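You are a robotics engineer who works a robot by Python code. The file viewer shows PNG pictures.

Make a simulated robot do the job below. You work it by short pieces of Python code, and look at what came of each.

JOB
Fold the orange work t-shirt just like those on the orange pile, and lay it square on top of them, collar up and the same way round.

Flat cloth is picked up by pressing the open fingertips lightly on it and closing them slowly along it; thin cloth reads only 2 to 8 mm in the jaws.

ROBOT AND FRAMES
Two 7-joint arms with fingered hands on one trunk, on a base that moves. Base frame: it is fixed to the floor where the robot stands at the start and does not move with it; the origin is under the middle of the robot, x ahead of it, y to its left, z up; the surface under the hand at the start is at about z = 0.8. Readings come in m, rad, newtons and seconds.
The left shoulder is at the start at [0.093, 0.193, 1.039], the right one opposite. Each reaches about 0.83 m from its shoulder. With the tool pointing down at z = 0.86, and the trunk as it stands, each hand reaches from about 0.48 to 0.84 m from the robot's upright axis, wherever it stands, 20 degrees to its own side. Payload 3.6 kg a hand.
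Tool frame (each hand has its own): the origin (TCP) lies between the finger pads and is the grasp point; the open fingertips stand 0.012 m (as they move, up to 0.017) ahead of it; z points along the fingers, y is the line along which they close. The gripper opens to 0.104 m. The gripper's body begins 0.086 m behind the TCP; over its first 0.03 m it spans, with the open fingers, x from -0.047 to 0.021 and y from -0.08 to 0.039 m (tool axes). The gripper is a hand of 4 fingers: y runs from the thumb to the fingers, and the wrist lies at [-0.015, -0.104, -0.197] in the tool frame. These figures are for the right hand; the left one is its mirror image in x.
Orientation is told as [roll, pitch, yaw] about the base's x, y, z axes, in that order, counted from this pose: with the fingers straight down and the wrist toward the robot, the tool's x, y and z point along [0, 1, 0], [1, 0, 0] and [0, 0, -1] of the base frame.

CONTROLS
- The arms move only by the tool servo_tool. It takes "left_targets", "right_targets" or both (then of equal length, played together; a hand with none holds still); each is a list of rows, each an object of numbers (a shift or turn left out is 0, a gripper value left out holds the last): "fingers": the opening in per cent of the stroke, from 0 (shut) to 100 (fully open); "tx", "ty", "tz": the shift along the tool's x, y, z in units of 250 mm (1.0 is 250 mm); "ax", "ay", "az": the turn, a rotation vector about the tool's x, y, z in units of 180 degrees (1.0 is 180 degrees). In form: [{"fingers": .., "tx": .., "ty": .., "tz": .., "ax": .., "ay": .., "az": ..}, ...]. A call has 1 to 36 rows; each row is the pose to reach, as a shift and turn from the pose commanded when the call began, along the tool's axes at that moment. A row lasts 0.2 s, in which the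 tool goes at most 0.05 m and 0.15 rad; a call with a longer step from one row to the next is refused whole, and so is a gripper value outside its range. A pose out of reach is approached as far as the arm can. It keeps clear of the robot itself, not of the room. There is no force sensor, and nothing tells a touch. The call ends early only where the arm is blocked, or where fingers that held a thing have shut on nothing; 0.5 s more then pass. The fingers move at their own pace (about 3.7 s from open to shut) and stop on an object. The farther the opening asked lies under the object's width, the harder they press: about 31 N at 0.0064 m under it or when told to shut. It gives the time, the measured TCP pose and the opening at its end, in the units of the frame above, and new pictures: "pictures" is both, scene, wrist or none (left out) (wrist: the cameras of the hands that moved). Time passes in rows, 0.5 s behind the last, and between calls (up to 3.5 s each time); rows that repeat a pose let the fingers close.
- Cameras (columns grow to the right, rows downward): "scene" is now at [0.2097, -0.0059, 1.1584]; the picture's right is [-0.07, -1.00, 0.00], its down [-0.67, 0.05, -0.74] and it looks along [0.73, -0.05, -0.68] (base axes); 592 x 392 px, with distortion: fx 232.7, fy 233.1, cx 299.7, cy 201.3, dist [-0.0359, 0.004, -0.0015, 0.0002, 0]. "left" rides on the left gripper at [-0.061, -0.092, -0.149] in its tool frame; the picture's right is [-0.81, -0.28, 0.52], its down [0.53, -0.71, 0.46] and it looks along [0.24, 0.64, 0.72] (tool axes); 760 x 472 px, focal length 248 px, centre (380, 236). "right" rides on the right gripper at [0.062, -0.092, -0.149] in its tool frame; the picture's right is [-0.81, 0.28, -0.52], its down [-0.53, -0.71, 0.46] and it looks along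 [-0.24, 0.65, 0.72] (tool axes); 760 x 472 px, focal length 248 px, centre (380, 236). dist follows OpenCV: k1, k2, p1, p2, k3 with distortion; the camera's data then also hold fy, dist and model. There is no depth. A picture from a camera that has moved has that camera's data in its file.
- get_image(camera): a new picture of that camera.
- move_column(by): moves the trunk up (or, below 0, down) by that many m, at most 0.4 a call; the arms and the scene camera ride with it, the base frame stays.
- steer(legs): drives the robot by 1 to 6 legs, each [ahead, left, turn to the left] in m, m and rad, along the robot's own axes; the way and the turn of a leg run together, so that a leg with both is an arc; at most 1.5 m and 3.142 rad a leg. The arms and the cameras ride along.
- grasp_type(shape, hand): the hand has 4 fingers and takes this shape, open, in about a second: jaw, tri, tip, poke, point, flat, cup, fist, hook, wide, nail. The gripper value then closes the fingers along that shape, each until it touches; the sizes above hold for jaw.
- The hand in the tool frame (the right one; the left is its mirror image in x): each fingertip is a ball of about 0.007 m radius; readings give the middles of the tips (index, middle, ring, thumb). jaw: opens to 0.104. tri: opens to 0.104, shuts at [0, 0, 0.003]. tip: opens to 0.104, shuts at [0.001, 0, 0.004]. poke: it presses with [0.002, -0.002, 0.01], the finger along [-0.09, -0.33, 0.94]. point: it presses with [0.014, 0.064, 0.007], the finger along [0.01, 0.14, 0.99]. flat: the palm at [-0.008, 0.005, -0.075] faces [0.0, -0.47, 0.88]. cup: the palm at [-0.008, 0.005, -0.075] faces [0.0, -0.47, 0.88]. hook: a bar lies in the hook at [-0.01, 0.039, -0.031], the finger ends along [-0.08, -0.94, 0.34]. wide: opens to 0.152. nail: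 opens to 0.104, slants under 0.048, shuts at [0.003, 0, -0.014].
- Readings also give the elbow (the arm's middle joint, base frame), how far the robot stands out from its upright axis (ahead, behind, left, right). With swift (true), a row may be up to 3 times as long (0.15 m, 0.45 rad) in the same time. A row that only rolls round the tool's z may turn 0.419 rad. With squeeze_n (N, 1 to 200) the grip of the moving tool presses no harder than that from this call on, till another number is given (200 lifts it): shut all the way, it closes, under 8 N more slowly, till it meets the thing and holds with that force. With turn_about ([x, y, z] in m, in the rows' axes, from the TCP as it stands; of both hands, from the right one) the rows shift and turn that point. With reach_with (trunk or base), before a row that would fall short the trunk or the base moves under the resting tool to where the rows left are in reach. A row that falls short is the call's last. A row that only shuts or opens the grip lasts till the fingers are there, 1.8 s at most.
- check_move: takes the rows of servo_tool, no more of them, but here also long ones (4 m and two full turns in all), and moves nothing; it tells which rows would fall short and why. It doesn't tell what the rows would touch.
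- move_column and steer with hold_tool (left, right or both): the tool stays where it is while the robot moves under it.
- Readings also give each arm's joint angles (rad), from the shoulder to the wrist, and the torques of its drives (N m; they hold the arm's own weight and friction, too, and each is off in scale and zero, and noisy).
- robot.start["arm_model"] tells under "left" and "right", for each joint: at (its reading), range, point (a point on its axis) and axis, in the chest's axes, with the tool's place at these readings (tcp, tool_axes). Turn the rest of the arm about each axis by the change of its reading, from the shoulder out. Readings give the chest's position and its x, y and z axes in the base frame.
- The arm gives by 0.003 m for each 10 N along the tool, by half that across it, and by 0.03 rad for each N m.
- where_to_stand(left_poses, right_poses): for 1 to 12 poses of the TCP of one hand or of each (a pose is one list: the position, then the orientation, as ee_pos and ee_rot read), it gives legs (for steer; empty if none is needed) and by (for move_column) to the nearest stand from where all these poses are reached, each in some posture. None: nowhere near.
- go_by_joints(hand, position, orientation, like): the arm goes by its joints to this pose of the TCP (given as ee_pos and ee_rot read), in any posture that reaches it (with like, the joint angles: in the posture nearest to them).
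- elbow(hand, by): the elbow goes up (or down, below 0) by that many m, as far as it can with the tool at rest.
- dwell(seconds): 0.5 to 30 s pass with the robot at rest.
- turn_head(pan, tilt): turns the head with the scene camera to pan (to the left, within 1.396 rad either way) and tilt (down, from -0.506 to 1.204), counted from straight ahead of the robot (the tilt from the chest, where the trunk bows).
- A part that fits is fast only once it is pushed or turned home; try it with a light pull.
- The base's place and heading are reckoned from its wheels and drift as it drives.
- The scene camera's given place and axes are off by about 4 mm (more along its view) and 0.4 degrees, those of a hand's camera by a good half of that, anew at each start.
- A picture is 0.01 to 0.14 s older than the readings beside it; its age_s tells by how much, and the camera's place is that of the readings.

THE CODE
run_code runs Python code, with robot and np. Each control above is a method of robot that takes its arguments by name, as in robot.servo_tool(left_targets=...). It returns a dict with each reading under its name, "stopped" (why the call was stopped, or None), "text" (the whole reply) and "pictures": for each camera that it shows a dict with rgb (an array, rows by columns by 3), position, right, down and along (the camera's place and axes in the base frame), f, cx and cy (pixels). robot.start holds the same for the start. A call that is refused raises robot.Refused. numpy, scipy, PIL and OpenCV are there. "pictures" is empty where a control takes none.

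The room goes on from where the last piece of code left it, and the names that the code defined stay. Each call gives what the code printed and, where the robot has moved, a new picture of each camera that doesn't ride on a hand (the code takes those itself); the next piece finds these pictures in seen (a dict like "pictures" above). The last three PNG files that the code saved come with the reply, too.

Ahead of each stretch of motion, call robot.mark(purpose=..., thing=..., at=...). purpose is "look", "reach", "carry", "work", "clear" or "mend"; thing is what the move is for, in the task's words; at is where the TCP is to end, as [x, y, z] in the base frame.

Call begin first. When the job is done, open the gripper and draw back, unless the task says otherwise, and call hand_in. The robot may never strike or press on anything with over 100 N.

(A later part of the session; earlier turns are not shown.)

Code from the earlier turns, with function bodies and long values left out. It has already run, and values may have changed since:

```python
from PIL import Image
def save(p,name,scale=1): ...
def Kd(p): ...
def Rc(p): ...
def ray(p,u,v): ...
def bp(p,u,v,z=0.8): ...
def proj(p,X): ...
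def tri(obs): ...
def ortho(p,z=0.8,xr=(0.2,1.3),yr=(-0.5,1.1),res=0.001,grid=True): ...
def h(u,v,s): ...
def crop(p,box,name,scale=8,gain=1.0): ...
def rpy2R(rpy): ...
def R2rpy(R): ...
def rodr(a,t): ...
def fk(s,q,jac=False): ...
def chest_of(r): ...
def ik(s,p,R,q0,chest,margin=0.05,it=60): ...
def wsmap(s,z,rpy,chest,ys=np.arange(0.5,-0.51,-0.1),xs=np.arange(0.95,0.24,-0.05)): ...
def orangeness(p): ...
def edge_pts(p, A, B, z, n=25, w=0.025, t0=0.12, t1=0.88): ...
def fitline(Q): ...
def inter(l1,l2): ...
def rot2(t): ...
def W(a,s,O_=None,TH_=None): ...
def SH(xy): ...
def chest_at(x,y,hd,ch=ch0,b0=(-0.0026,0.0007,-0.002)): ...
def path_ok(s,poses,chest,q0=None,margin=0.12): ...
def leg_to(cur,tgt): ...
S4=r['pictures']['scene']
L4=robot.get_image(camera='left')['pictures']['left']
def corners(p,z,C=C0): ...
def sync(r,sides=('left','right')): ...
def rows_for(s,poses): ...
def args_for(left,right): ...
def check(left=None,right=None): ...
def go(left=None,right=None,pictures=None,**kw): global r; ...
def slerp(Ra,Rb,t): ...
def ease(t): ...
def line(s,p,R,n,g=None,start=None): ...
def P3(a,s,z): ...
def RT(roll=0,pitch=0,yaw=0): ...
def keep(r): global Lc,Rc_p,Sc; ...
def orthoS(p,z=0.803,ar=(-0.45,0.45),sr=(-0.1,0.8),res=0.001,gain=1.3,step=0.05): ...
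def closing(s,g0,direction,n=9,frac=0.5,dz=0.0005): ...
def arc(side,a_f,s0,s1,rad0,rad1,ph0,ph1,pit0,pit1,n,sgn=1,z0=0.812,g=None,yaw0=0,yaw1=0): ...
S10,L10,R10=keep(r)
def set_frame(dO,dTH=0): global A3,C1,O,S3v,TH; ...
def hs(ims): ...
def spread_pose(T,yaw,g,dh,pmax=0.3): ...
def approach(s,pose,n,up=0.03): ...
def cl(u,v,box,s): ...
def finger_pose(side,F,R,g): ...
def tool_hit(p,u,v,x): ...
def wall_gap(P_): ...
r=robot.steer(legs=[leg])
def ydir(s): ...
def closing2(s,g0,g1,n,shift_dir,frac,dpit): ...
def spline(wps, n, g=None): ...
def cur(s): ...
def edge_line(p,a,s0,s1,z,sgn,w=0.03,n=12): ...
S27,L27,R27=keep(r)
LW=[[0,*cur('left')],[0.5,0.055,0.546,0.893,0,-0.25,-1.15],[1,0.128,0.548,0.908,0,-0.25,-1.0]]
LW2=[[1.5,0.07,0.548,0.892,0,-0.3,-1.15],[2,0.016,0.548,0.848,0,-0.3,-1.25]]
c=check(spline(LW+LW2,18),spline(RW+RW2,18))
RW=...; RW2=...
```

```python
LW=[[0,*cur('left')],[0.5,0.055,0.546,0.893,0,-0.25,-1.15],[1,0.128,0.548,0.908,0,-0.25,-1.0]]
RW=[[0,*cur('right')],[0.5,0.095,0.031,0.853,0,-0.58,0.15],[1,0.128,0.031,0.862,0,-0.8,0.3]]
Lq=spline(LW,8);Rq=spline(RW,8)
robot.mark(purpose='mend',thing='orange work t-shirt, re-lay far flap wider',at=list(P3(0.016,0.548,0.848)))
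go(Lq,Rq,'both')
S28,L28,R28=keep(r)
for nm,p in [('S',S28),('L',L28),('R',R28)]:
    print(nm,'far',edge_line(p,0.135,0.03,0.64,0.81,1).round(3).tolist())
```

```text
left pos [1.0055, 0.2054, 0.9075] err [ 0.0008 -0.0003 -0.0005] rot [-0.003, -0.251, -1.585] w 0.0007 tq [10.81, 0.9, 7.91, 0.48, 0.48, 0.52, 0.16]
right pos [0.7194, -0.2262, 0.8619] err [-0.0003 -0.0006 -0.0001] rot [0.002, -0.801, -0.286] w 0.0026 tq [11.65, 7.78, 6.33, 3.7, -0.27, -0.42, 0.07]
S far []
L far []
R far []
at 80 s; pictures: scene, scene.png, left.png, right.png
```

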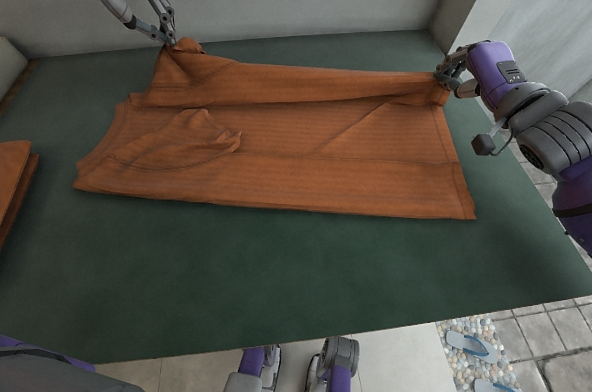

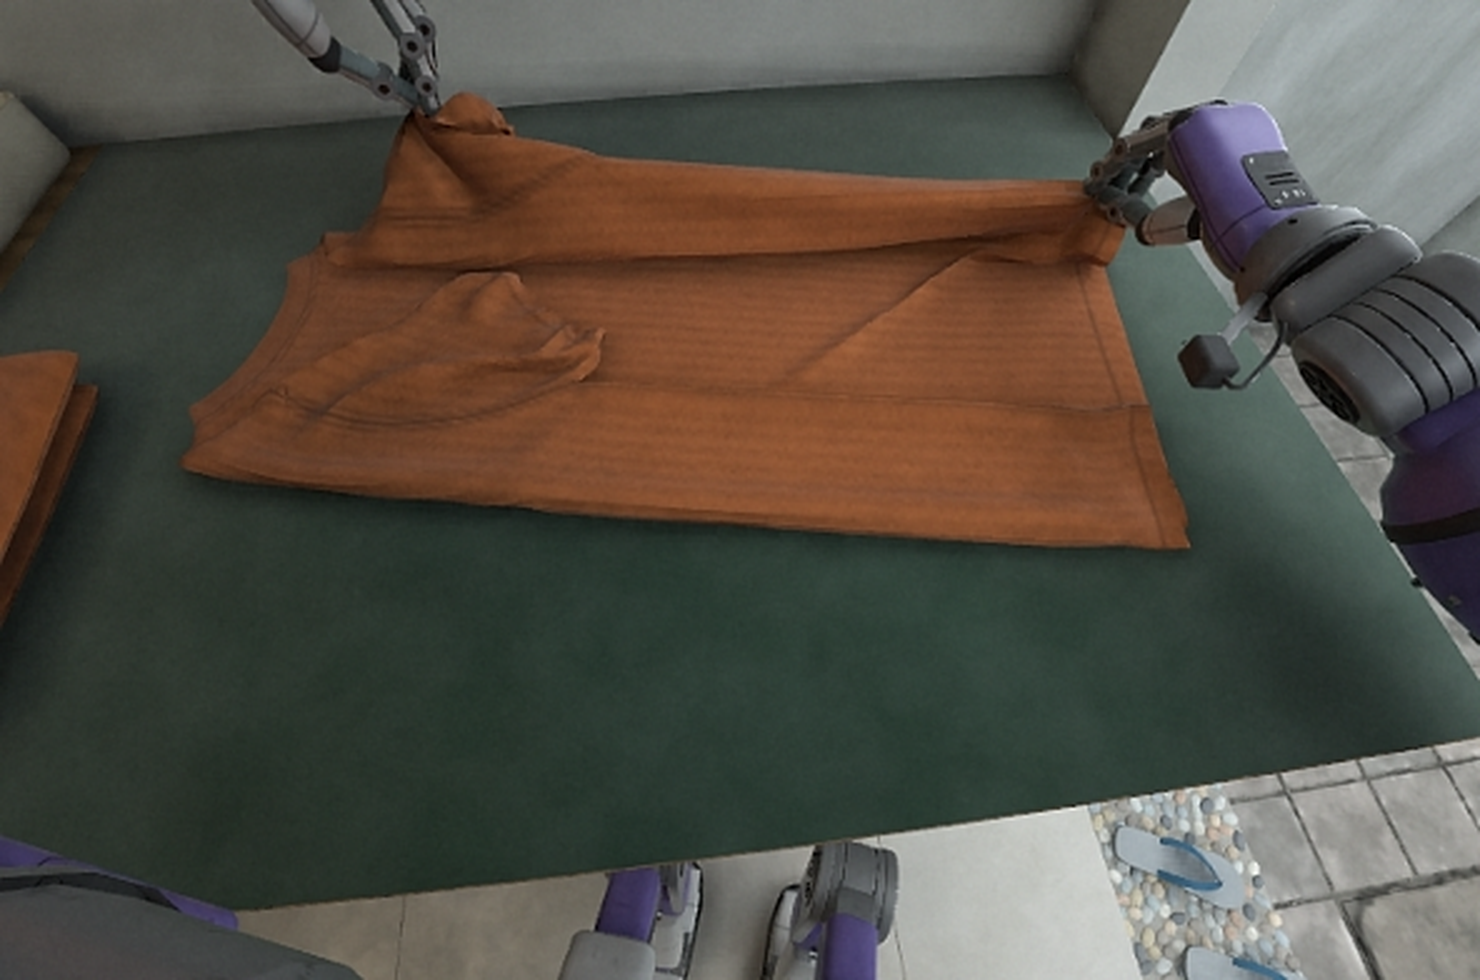

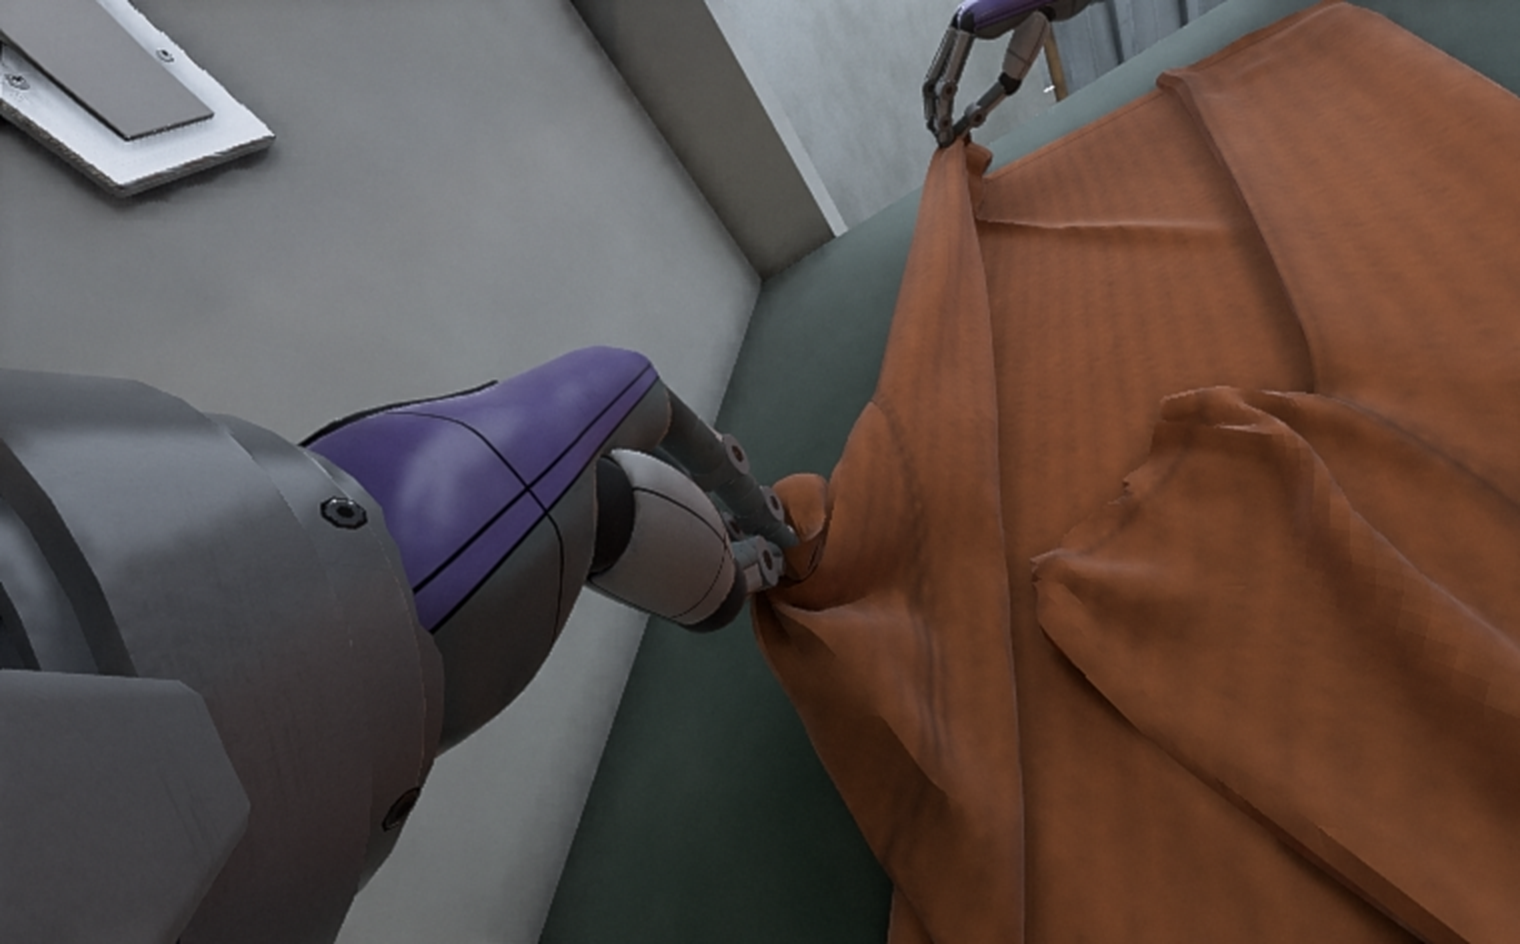

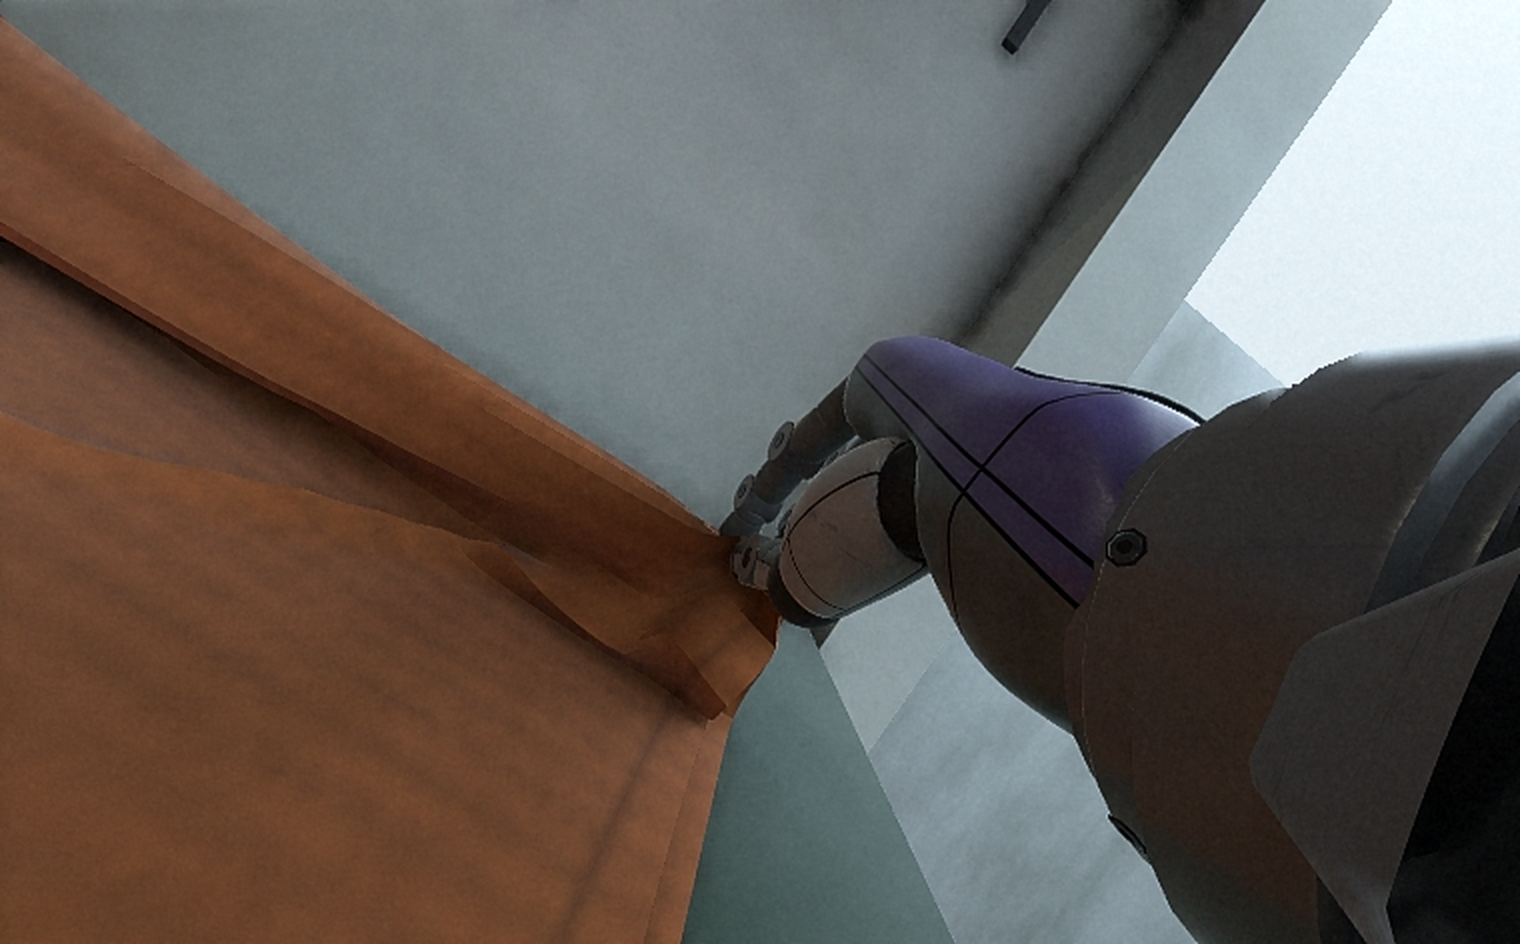

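```python
LW=[[0,*cur('left')],[0.5,0.18,0.546,0.915,0,-0.2,-0.9],[1,0.228,0.543,0.888,0,-0.15,-0.8]]
RW=[[0,*cur('right')],[0.5,0.155,0.032,0.864,0,-0.75,0.3],[1,0.180,0.033,0.852,0,-0.7,0.3]]
Lq=spline(LW,7);Rq=spline(RW,7)
c=check(Lq,Rq)
if 'every row' in c['text']:
    go(Lq,Rq,'both')
    S29,L29,R29=keep(r)
```

```text
every row is in reach
left fingertips at the last pose, as now bent (base frame): [[1.08, 0.136, 0.885], [1.097, 0.144, 0.886], [1.114, 0.148, 0.888], [1.086, 0.143, 0.889]]
right fingertips at the last pose, as now bent (base frame): [[0.776, -0.248, 0.855], [0.77, -0.268, 0.855], [0.76, -0.281, 0.854], [0.764, -0.253, 0.853]]
left pos [1.0856, 0.146, 0.8877] err [ 0.0002 -0.0004 -0.0003] rot [-0.003, -0.148, -1.384] w 0.0007 tq [15.03, 0.74, 6.71, 0.49, 0.35, 0.62, 0.15]
right pos [0.7643, -0.2529, 0.8521] err [ 0.0001 -0.0003  0.0001] rot [-0.007, -0.702, -0.279] w 0.0026 tq [14.18, 5.63, 6.55, 3.27, -0.23, -0.61, 0.03]
at 83 s; pictures: scene, scene.png, left.png, right.png
```

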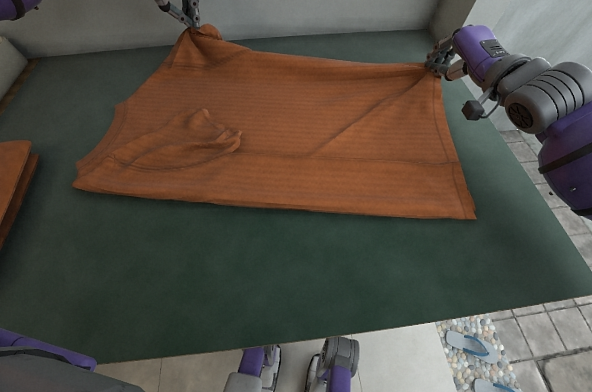

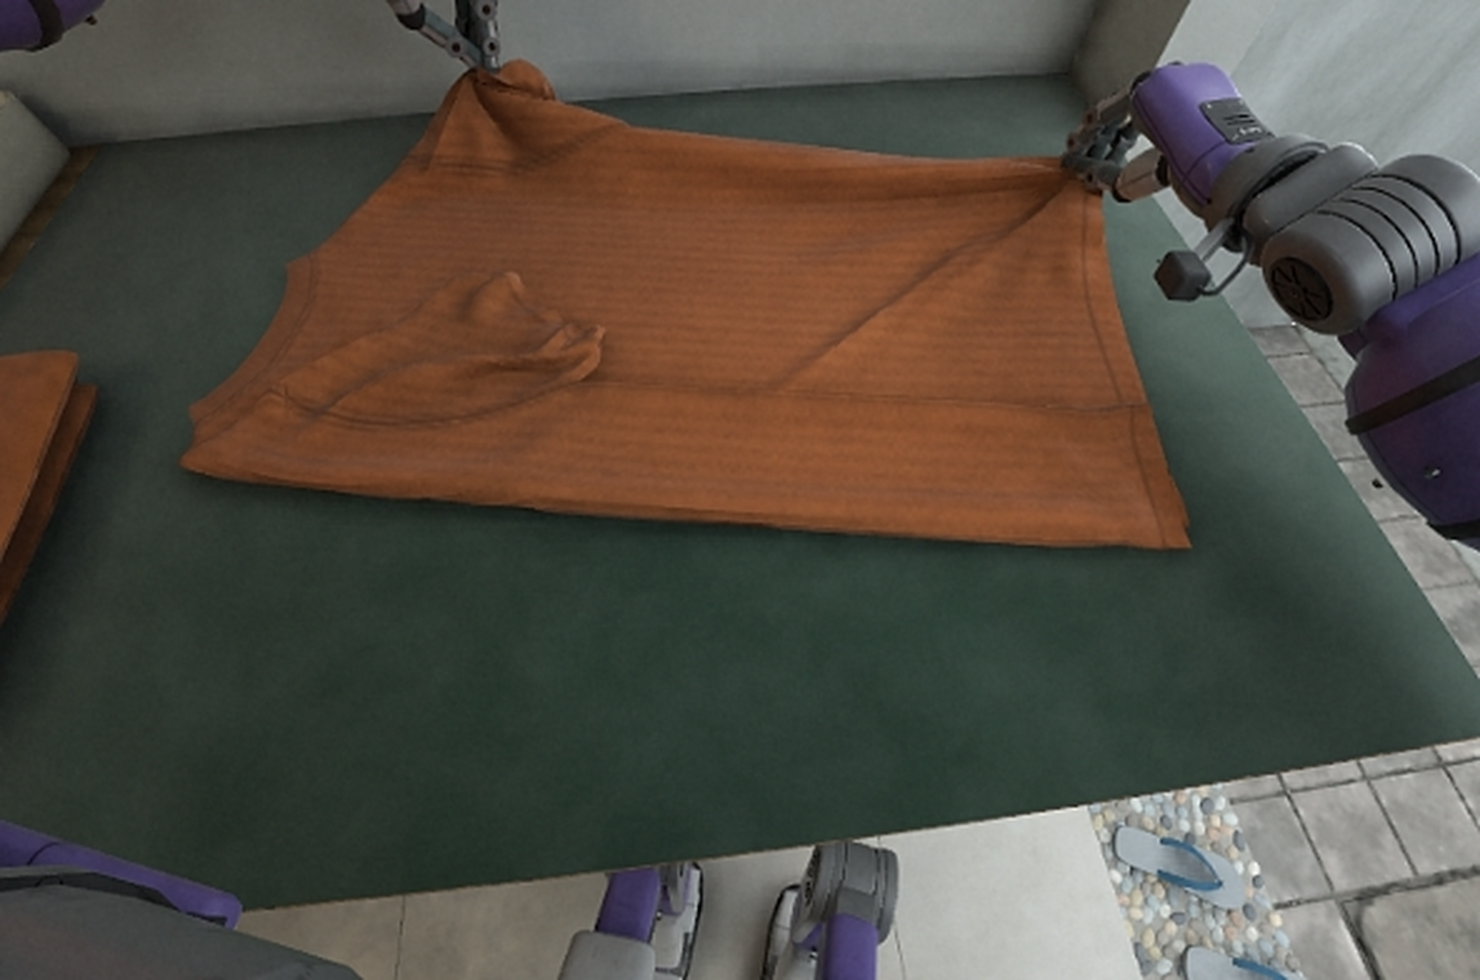

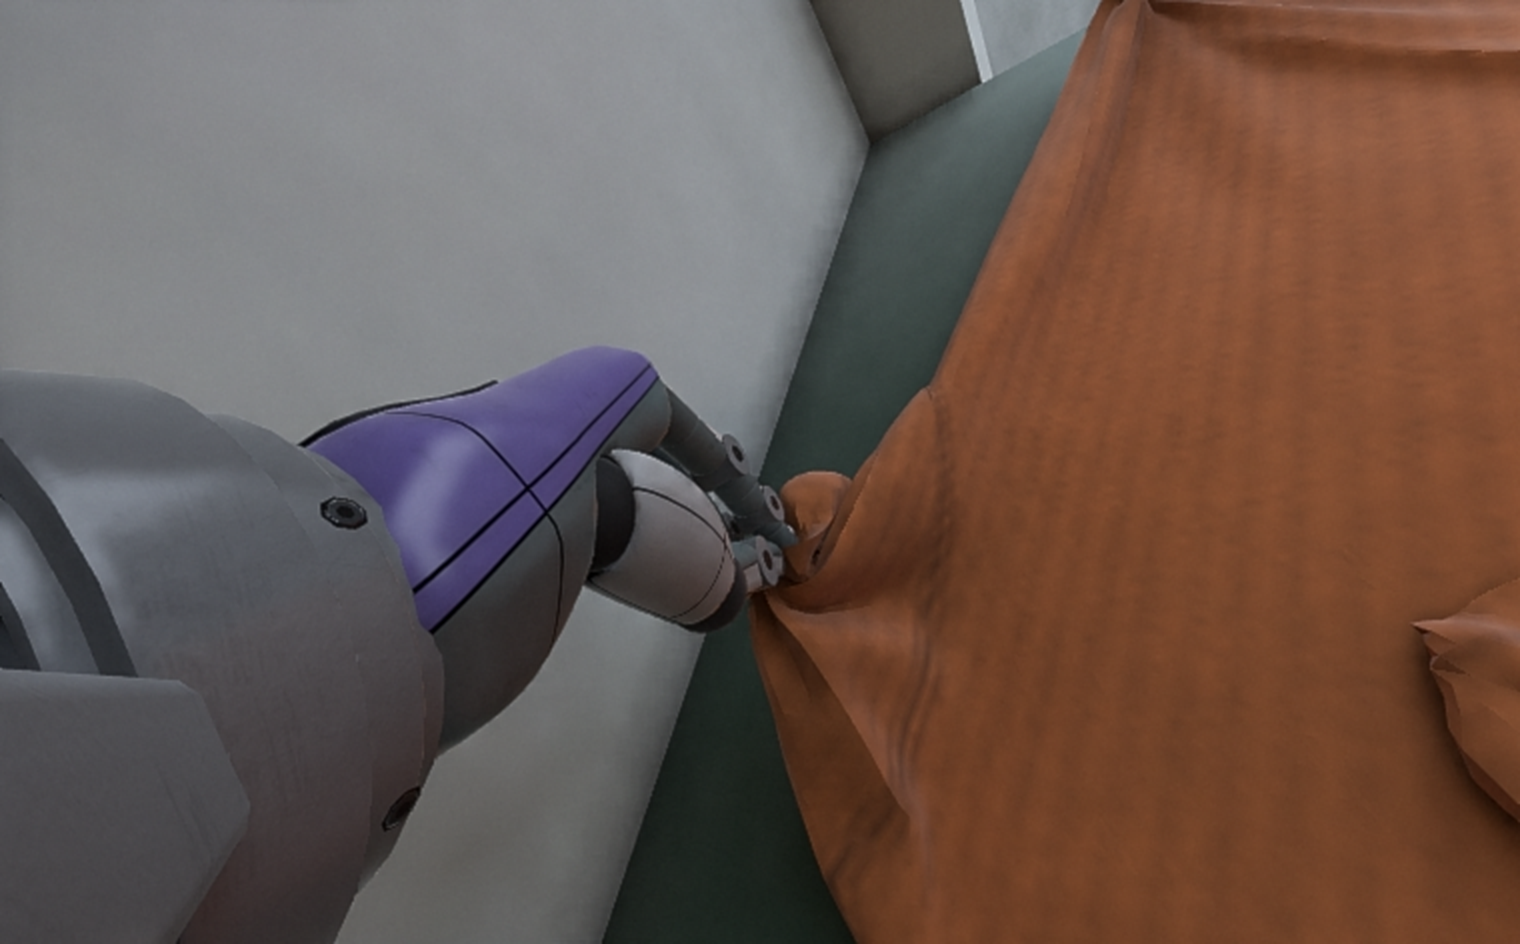

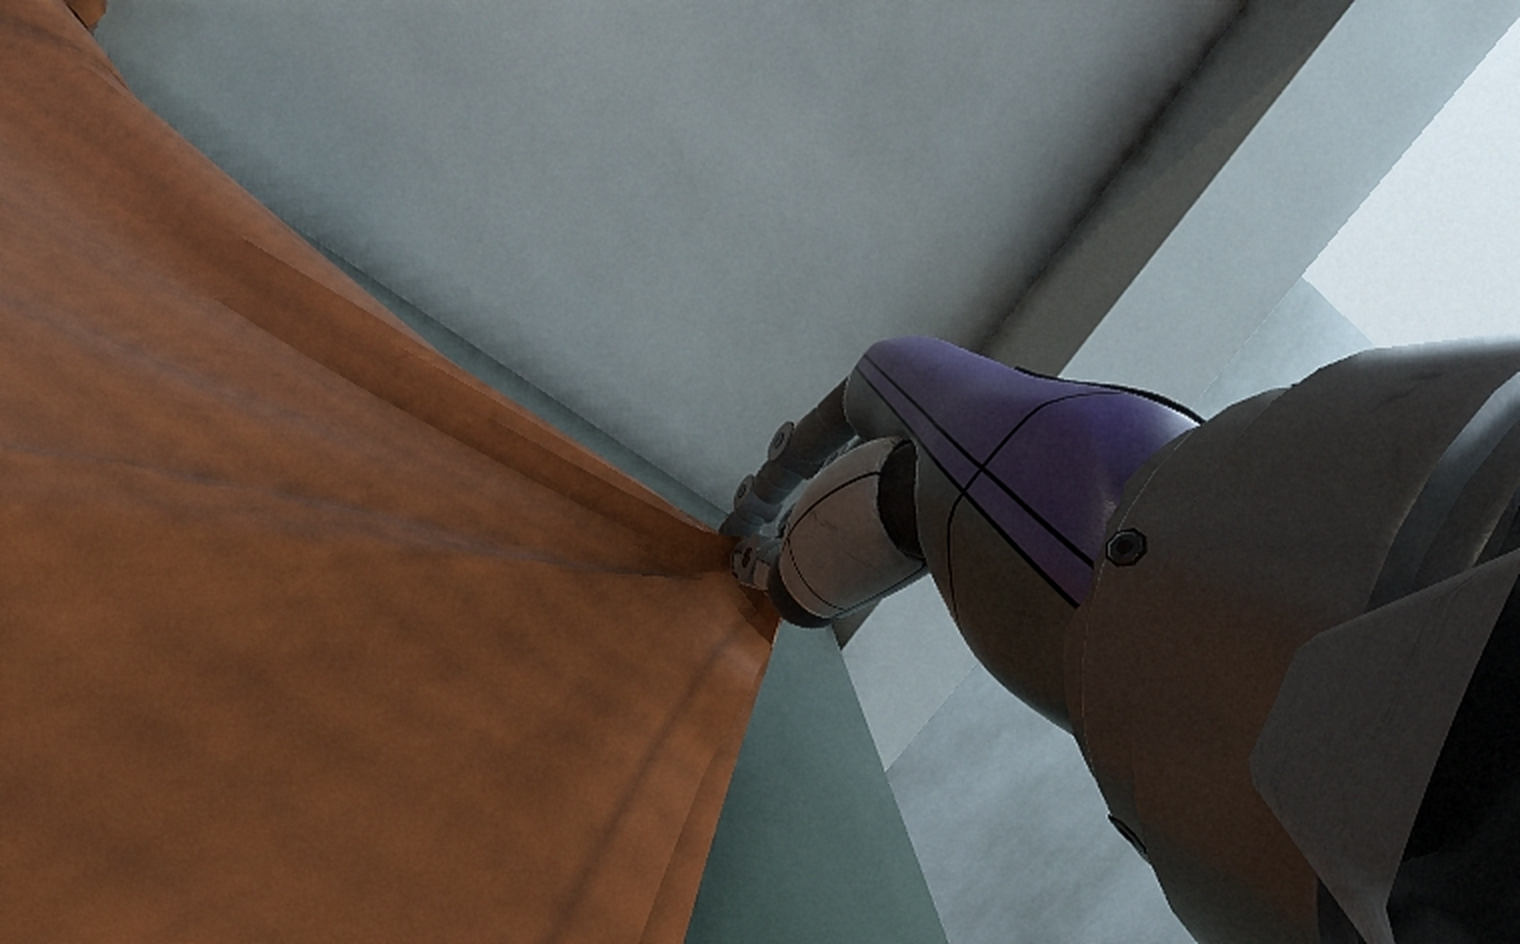

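```python
LW=[[0,*cur('left')],[0.33,0.155,0.545,0.913,0,-0.2,-0.9],[0.66,0.08,0.545,0.900,0,-0.28,-1.1],[1,0.026,0.545,0.850,0,-0.3,-1.2]]
RW=[[0,*cur('right')],[0.33,0.148,0.032,0.860,0,-0.76,0.3],[0.66,0.112,0.031,0.857,0,-0.8,0.3],[1,0.083,0.031,0.838,0,-0.78,0.3]]
Lq=spline(LW,13);Rq=spline(RW,13)
c=check(Lq,Rq)
if 'every row' in c['text']:
    go(Lq,Rq,'both')
    S30,L30,R30=keep(r)
    for nm,p in [('S',S30),('L',L30),('R',R30)]:
        print(nm,'far',edge_line(p,0.135,0.03,0.64,0.81,1).round(3).tolist())
```

```text
every row is in reach
left fingertips at the last pose, as now bent (base frame): [[0.909, 0.251, 0.849], [0.928, 0.253, 0.849], [0.945, 0.251, 0.851], [0.918, 0.257, 0.852]]
right fingertips at the last pose, as now bent (base frame): [[0.694, -0.196, 0.842], [0.687, -0.216, 0.841], [0.678, -0.229, 0.84], [0.682, -0.201, 0.839]]
left pos [0.9187, 0.2597, 0.8499] err [ 0.0007  0.0003 -0.0001] rot [0.0, -0.297, -1.784] w 0.0007 tq [7.35, 3.58, 7.88, -0.11, 0.64, 0.18, 0.11]
right pos [0.682, -0.2008, 0.8375] err [-0.0001  0.     -0.0005] rot [0.003, -0.784, -0.288] w 0.0026 tq [9.53, 9.09, 5.85, 4.38, -0.21, -0.62, 0.04]
S far [[0.139, 0.085], [0.137, 0.141], [0.139, 0.196], [0.141, 0.252], [0.142, 0.307], [0.143, 0.363], [0.145, 0.418], [0.145, 0.474], [0.143, 0.529]]
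L far [[0.133, 0.03], [0.131, 0.085], [0.132, 0.141], [0.134, 0.196], [0.135, 0.252], [0.135, 0.307], [0.135, 0.363], [0.14, 0.585]]
R far []
at 86 s; pictures: scene, scene.png, left.png, right.png
```

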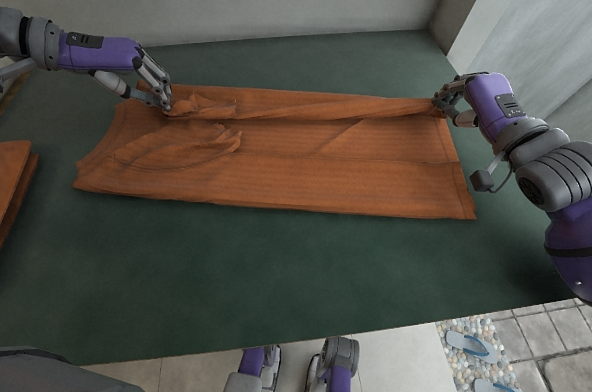

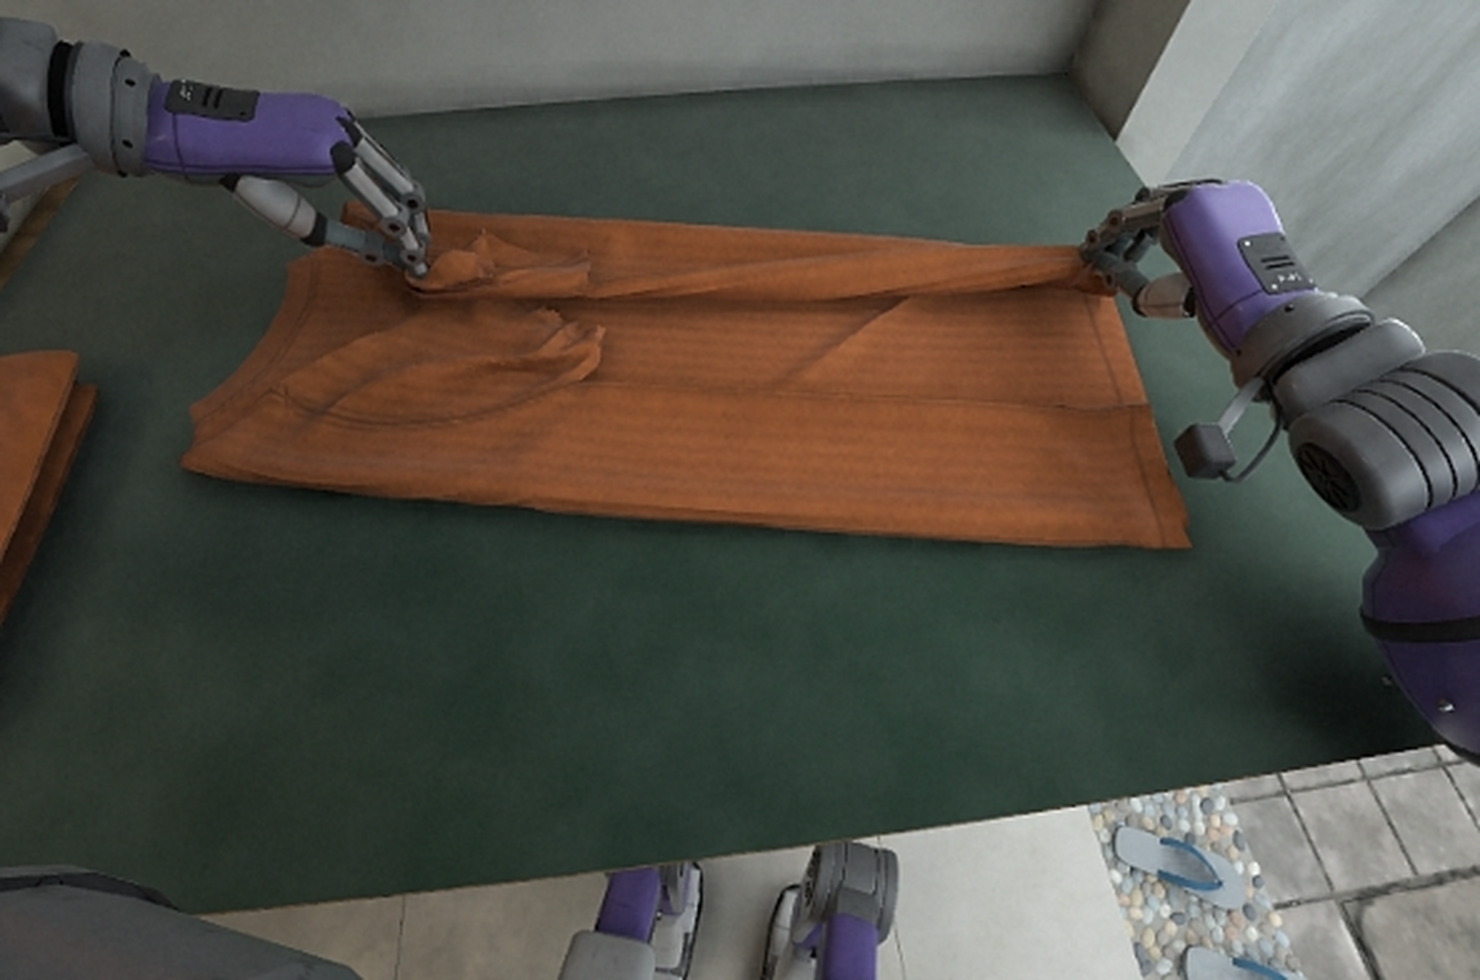

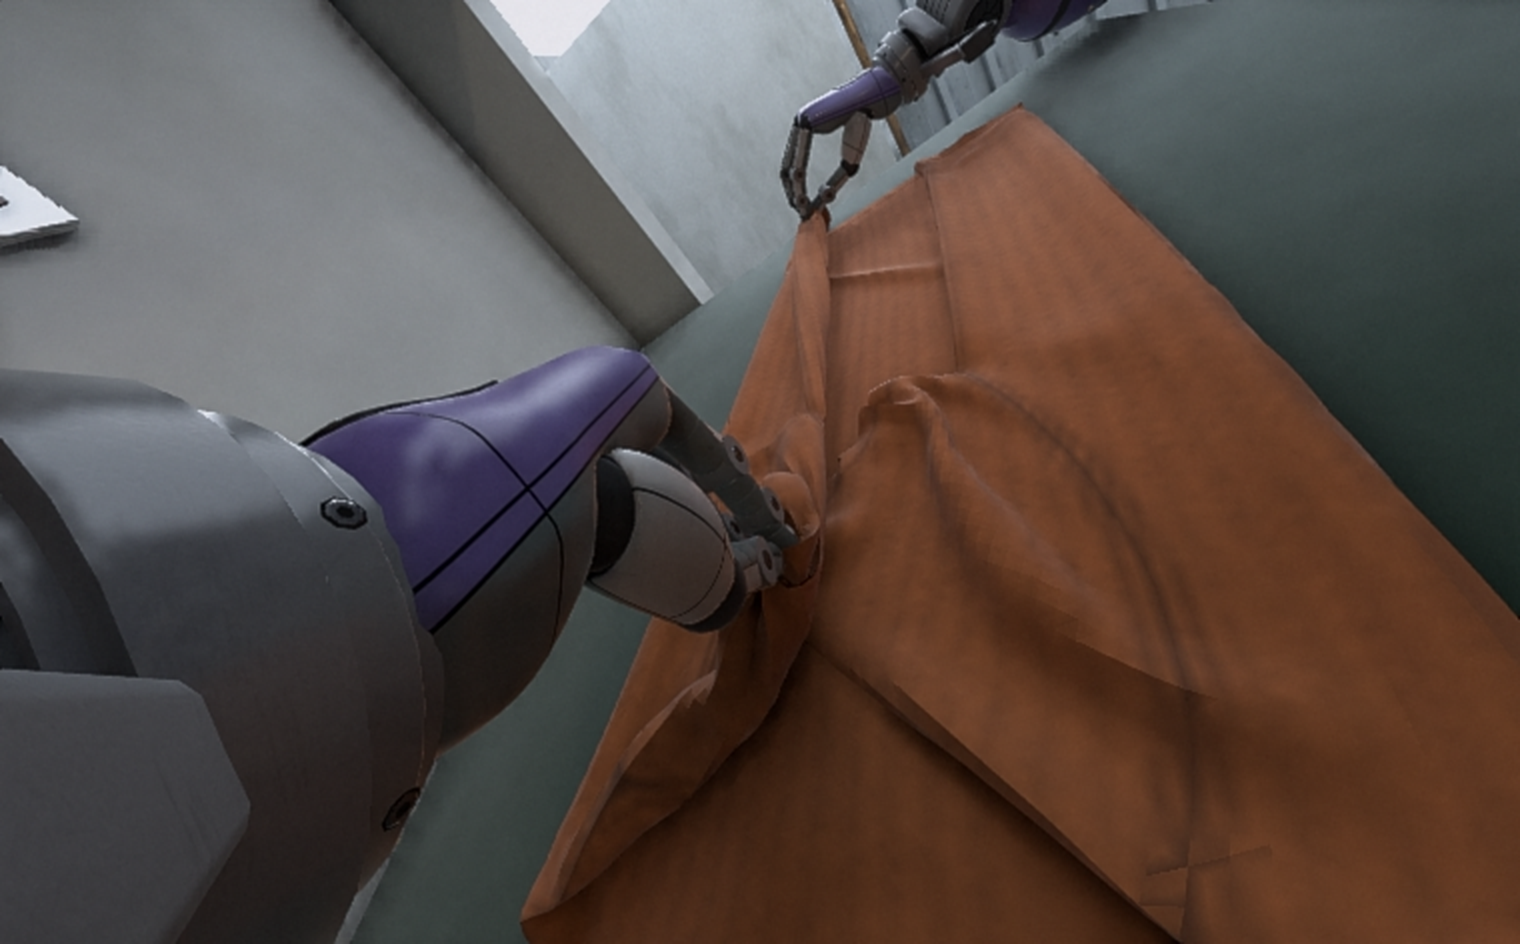

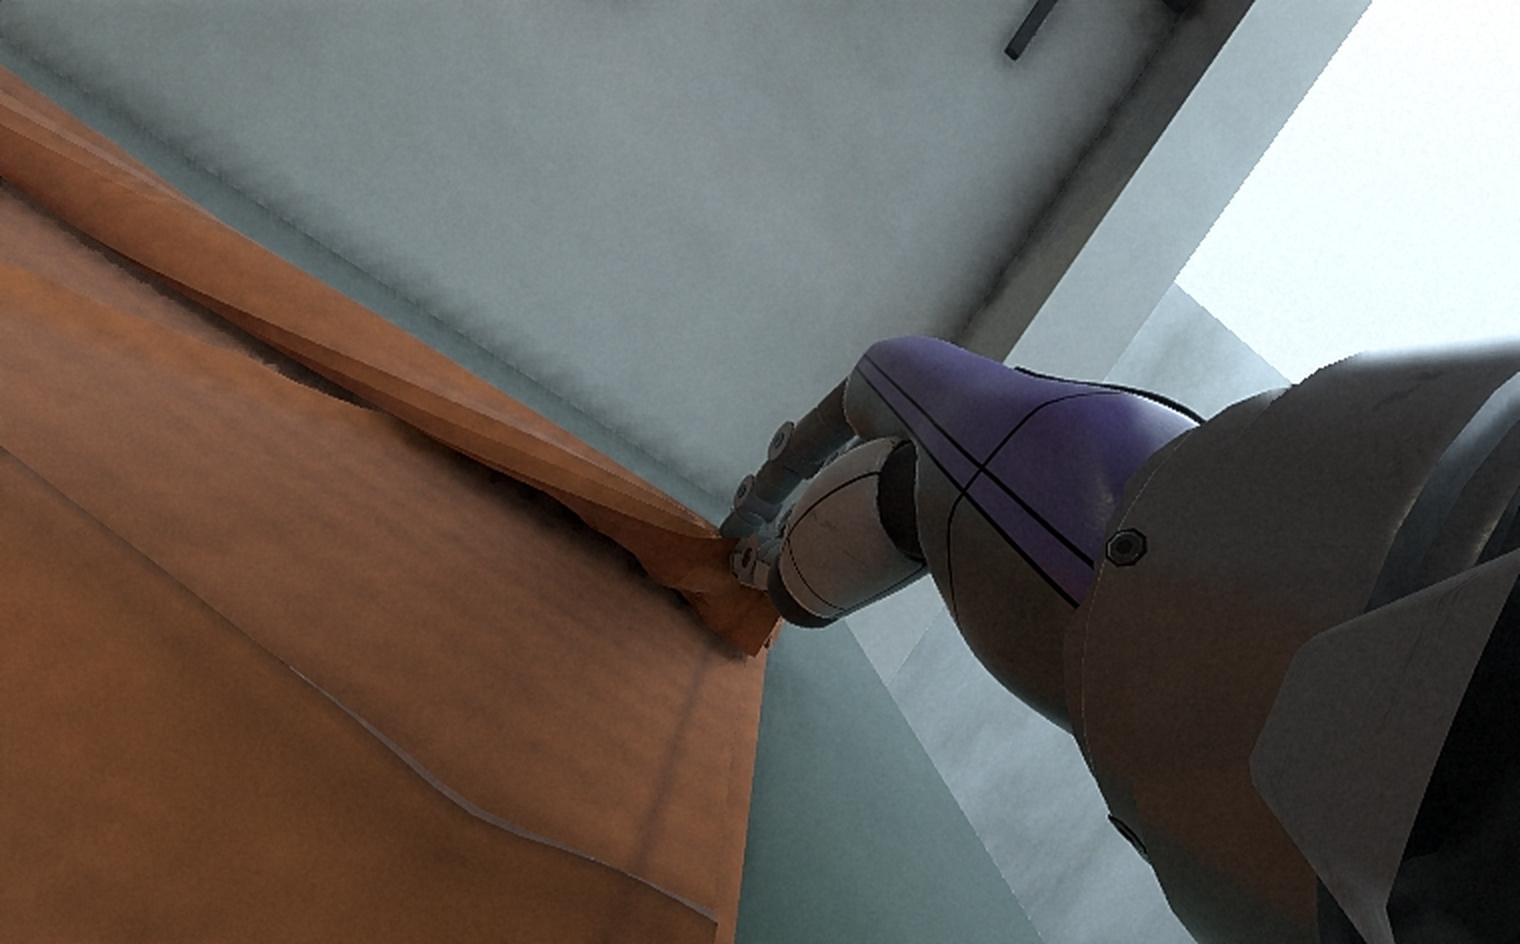

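```python
LW=[[0,*cur('left')],[1,0.014,0.546,0.840,0,-0.2,-1.15]]
RW=[[0,*cur('right')],[1,0.078,0.030,0.829,0,-0.42,0.2]]
Lq=spline(LW,4);Rq=spline(RW,4)
for g,dz in [(5,0),(10,0),(15,0),(20,0.002),(25,0.008),(28,0.022),(28,0.04),(28,0.055)]:
    Lq.append((P3(0.014,0.546,0.840+dz),RT(0,-0.2+dz*3,-1.15),g));Rq.append((P3(0.078,0.030,0.829+dz),RT(0,-0.42+dz*6,0.2),g))
robot.mark(purpose='clear',thing='orange work t-shirt, far flap',at=list(Lq[-1][0]))
go(Lq,Rq,'both')
S31,L31,R31=keep(r)
for nm,p in [('S',S31),('L',L31),('R',R31)]:
    print(nm,'far',edge_line(p,0.135,0.03,0.64,0.81,1).round(3).tolist())
```

```text
left pos [0.9088, 0.2669, 0.895] err [0.0003 0.     0.    ] rot [0.0, -0.032, -1.735] w 0.0281 tq [7.45, 1.85, 7.82, -0.05, 0.56, 0.48, 0.06]
right pos [0.6772, -0.199, 0.8837] err [-0.0002 -0.0001 -0.0003] rot [-0.002, -0.093, -0.386] w 0.0281 tq [14.95, 3.77, 5.46, 2.25, -0.25, -0.45, 0.05]
S far [[0.135, 0.03], [0.138, 0.085], [0.138, 0.141], [0.14, 0.196], [0.141, 0.252], [0.142, 0.307], [0.142, 0.363], [0.142, 0.418], [0.143, 0.474], [0.142, 0.529], [0.142, 0.585]]
L far [[0.128, 0.03], [0.132, 0.085], [0.131, 0.141], [0.133, 0.196], [0.133, 0.252], [0.133, 0.307], [0.132, 0.363], [0.133, 0.585], [0.135, 0.64]]
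R far [[0.131, 0.03], [0.135, 0.085], [0.135, 0.141], [0.136, 0.196], [0.137, 0.252], [0.136, 0.307], [0.136, 0.363], [0.135, 0.418]]
at 90 s; pictures: scene, scene.png, left.png, right.png
```

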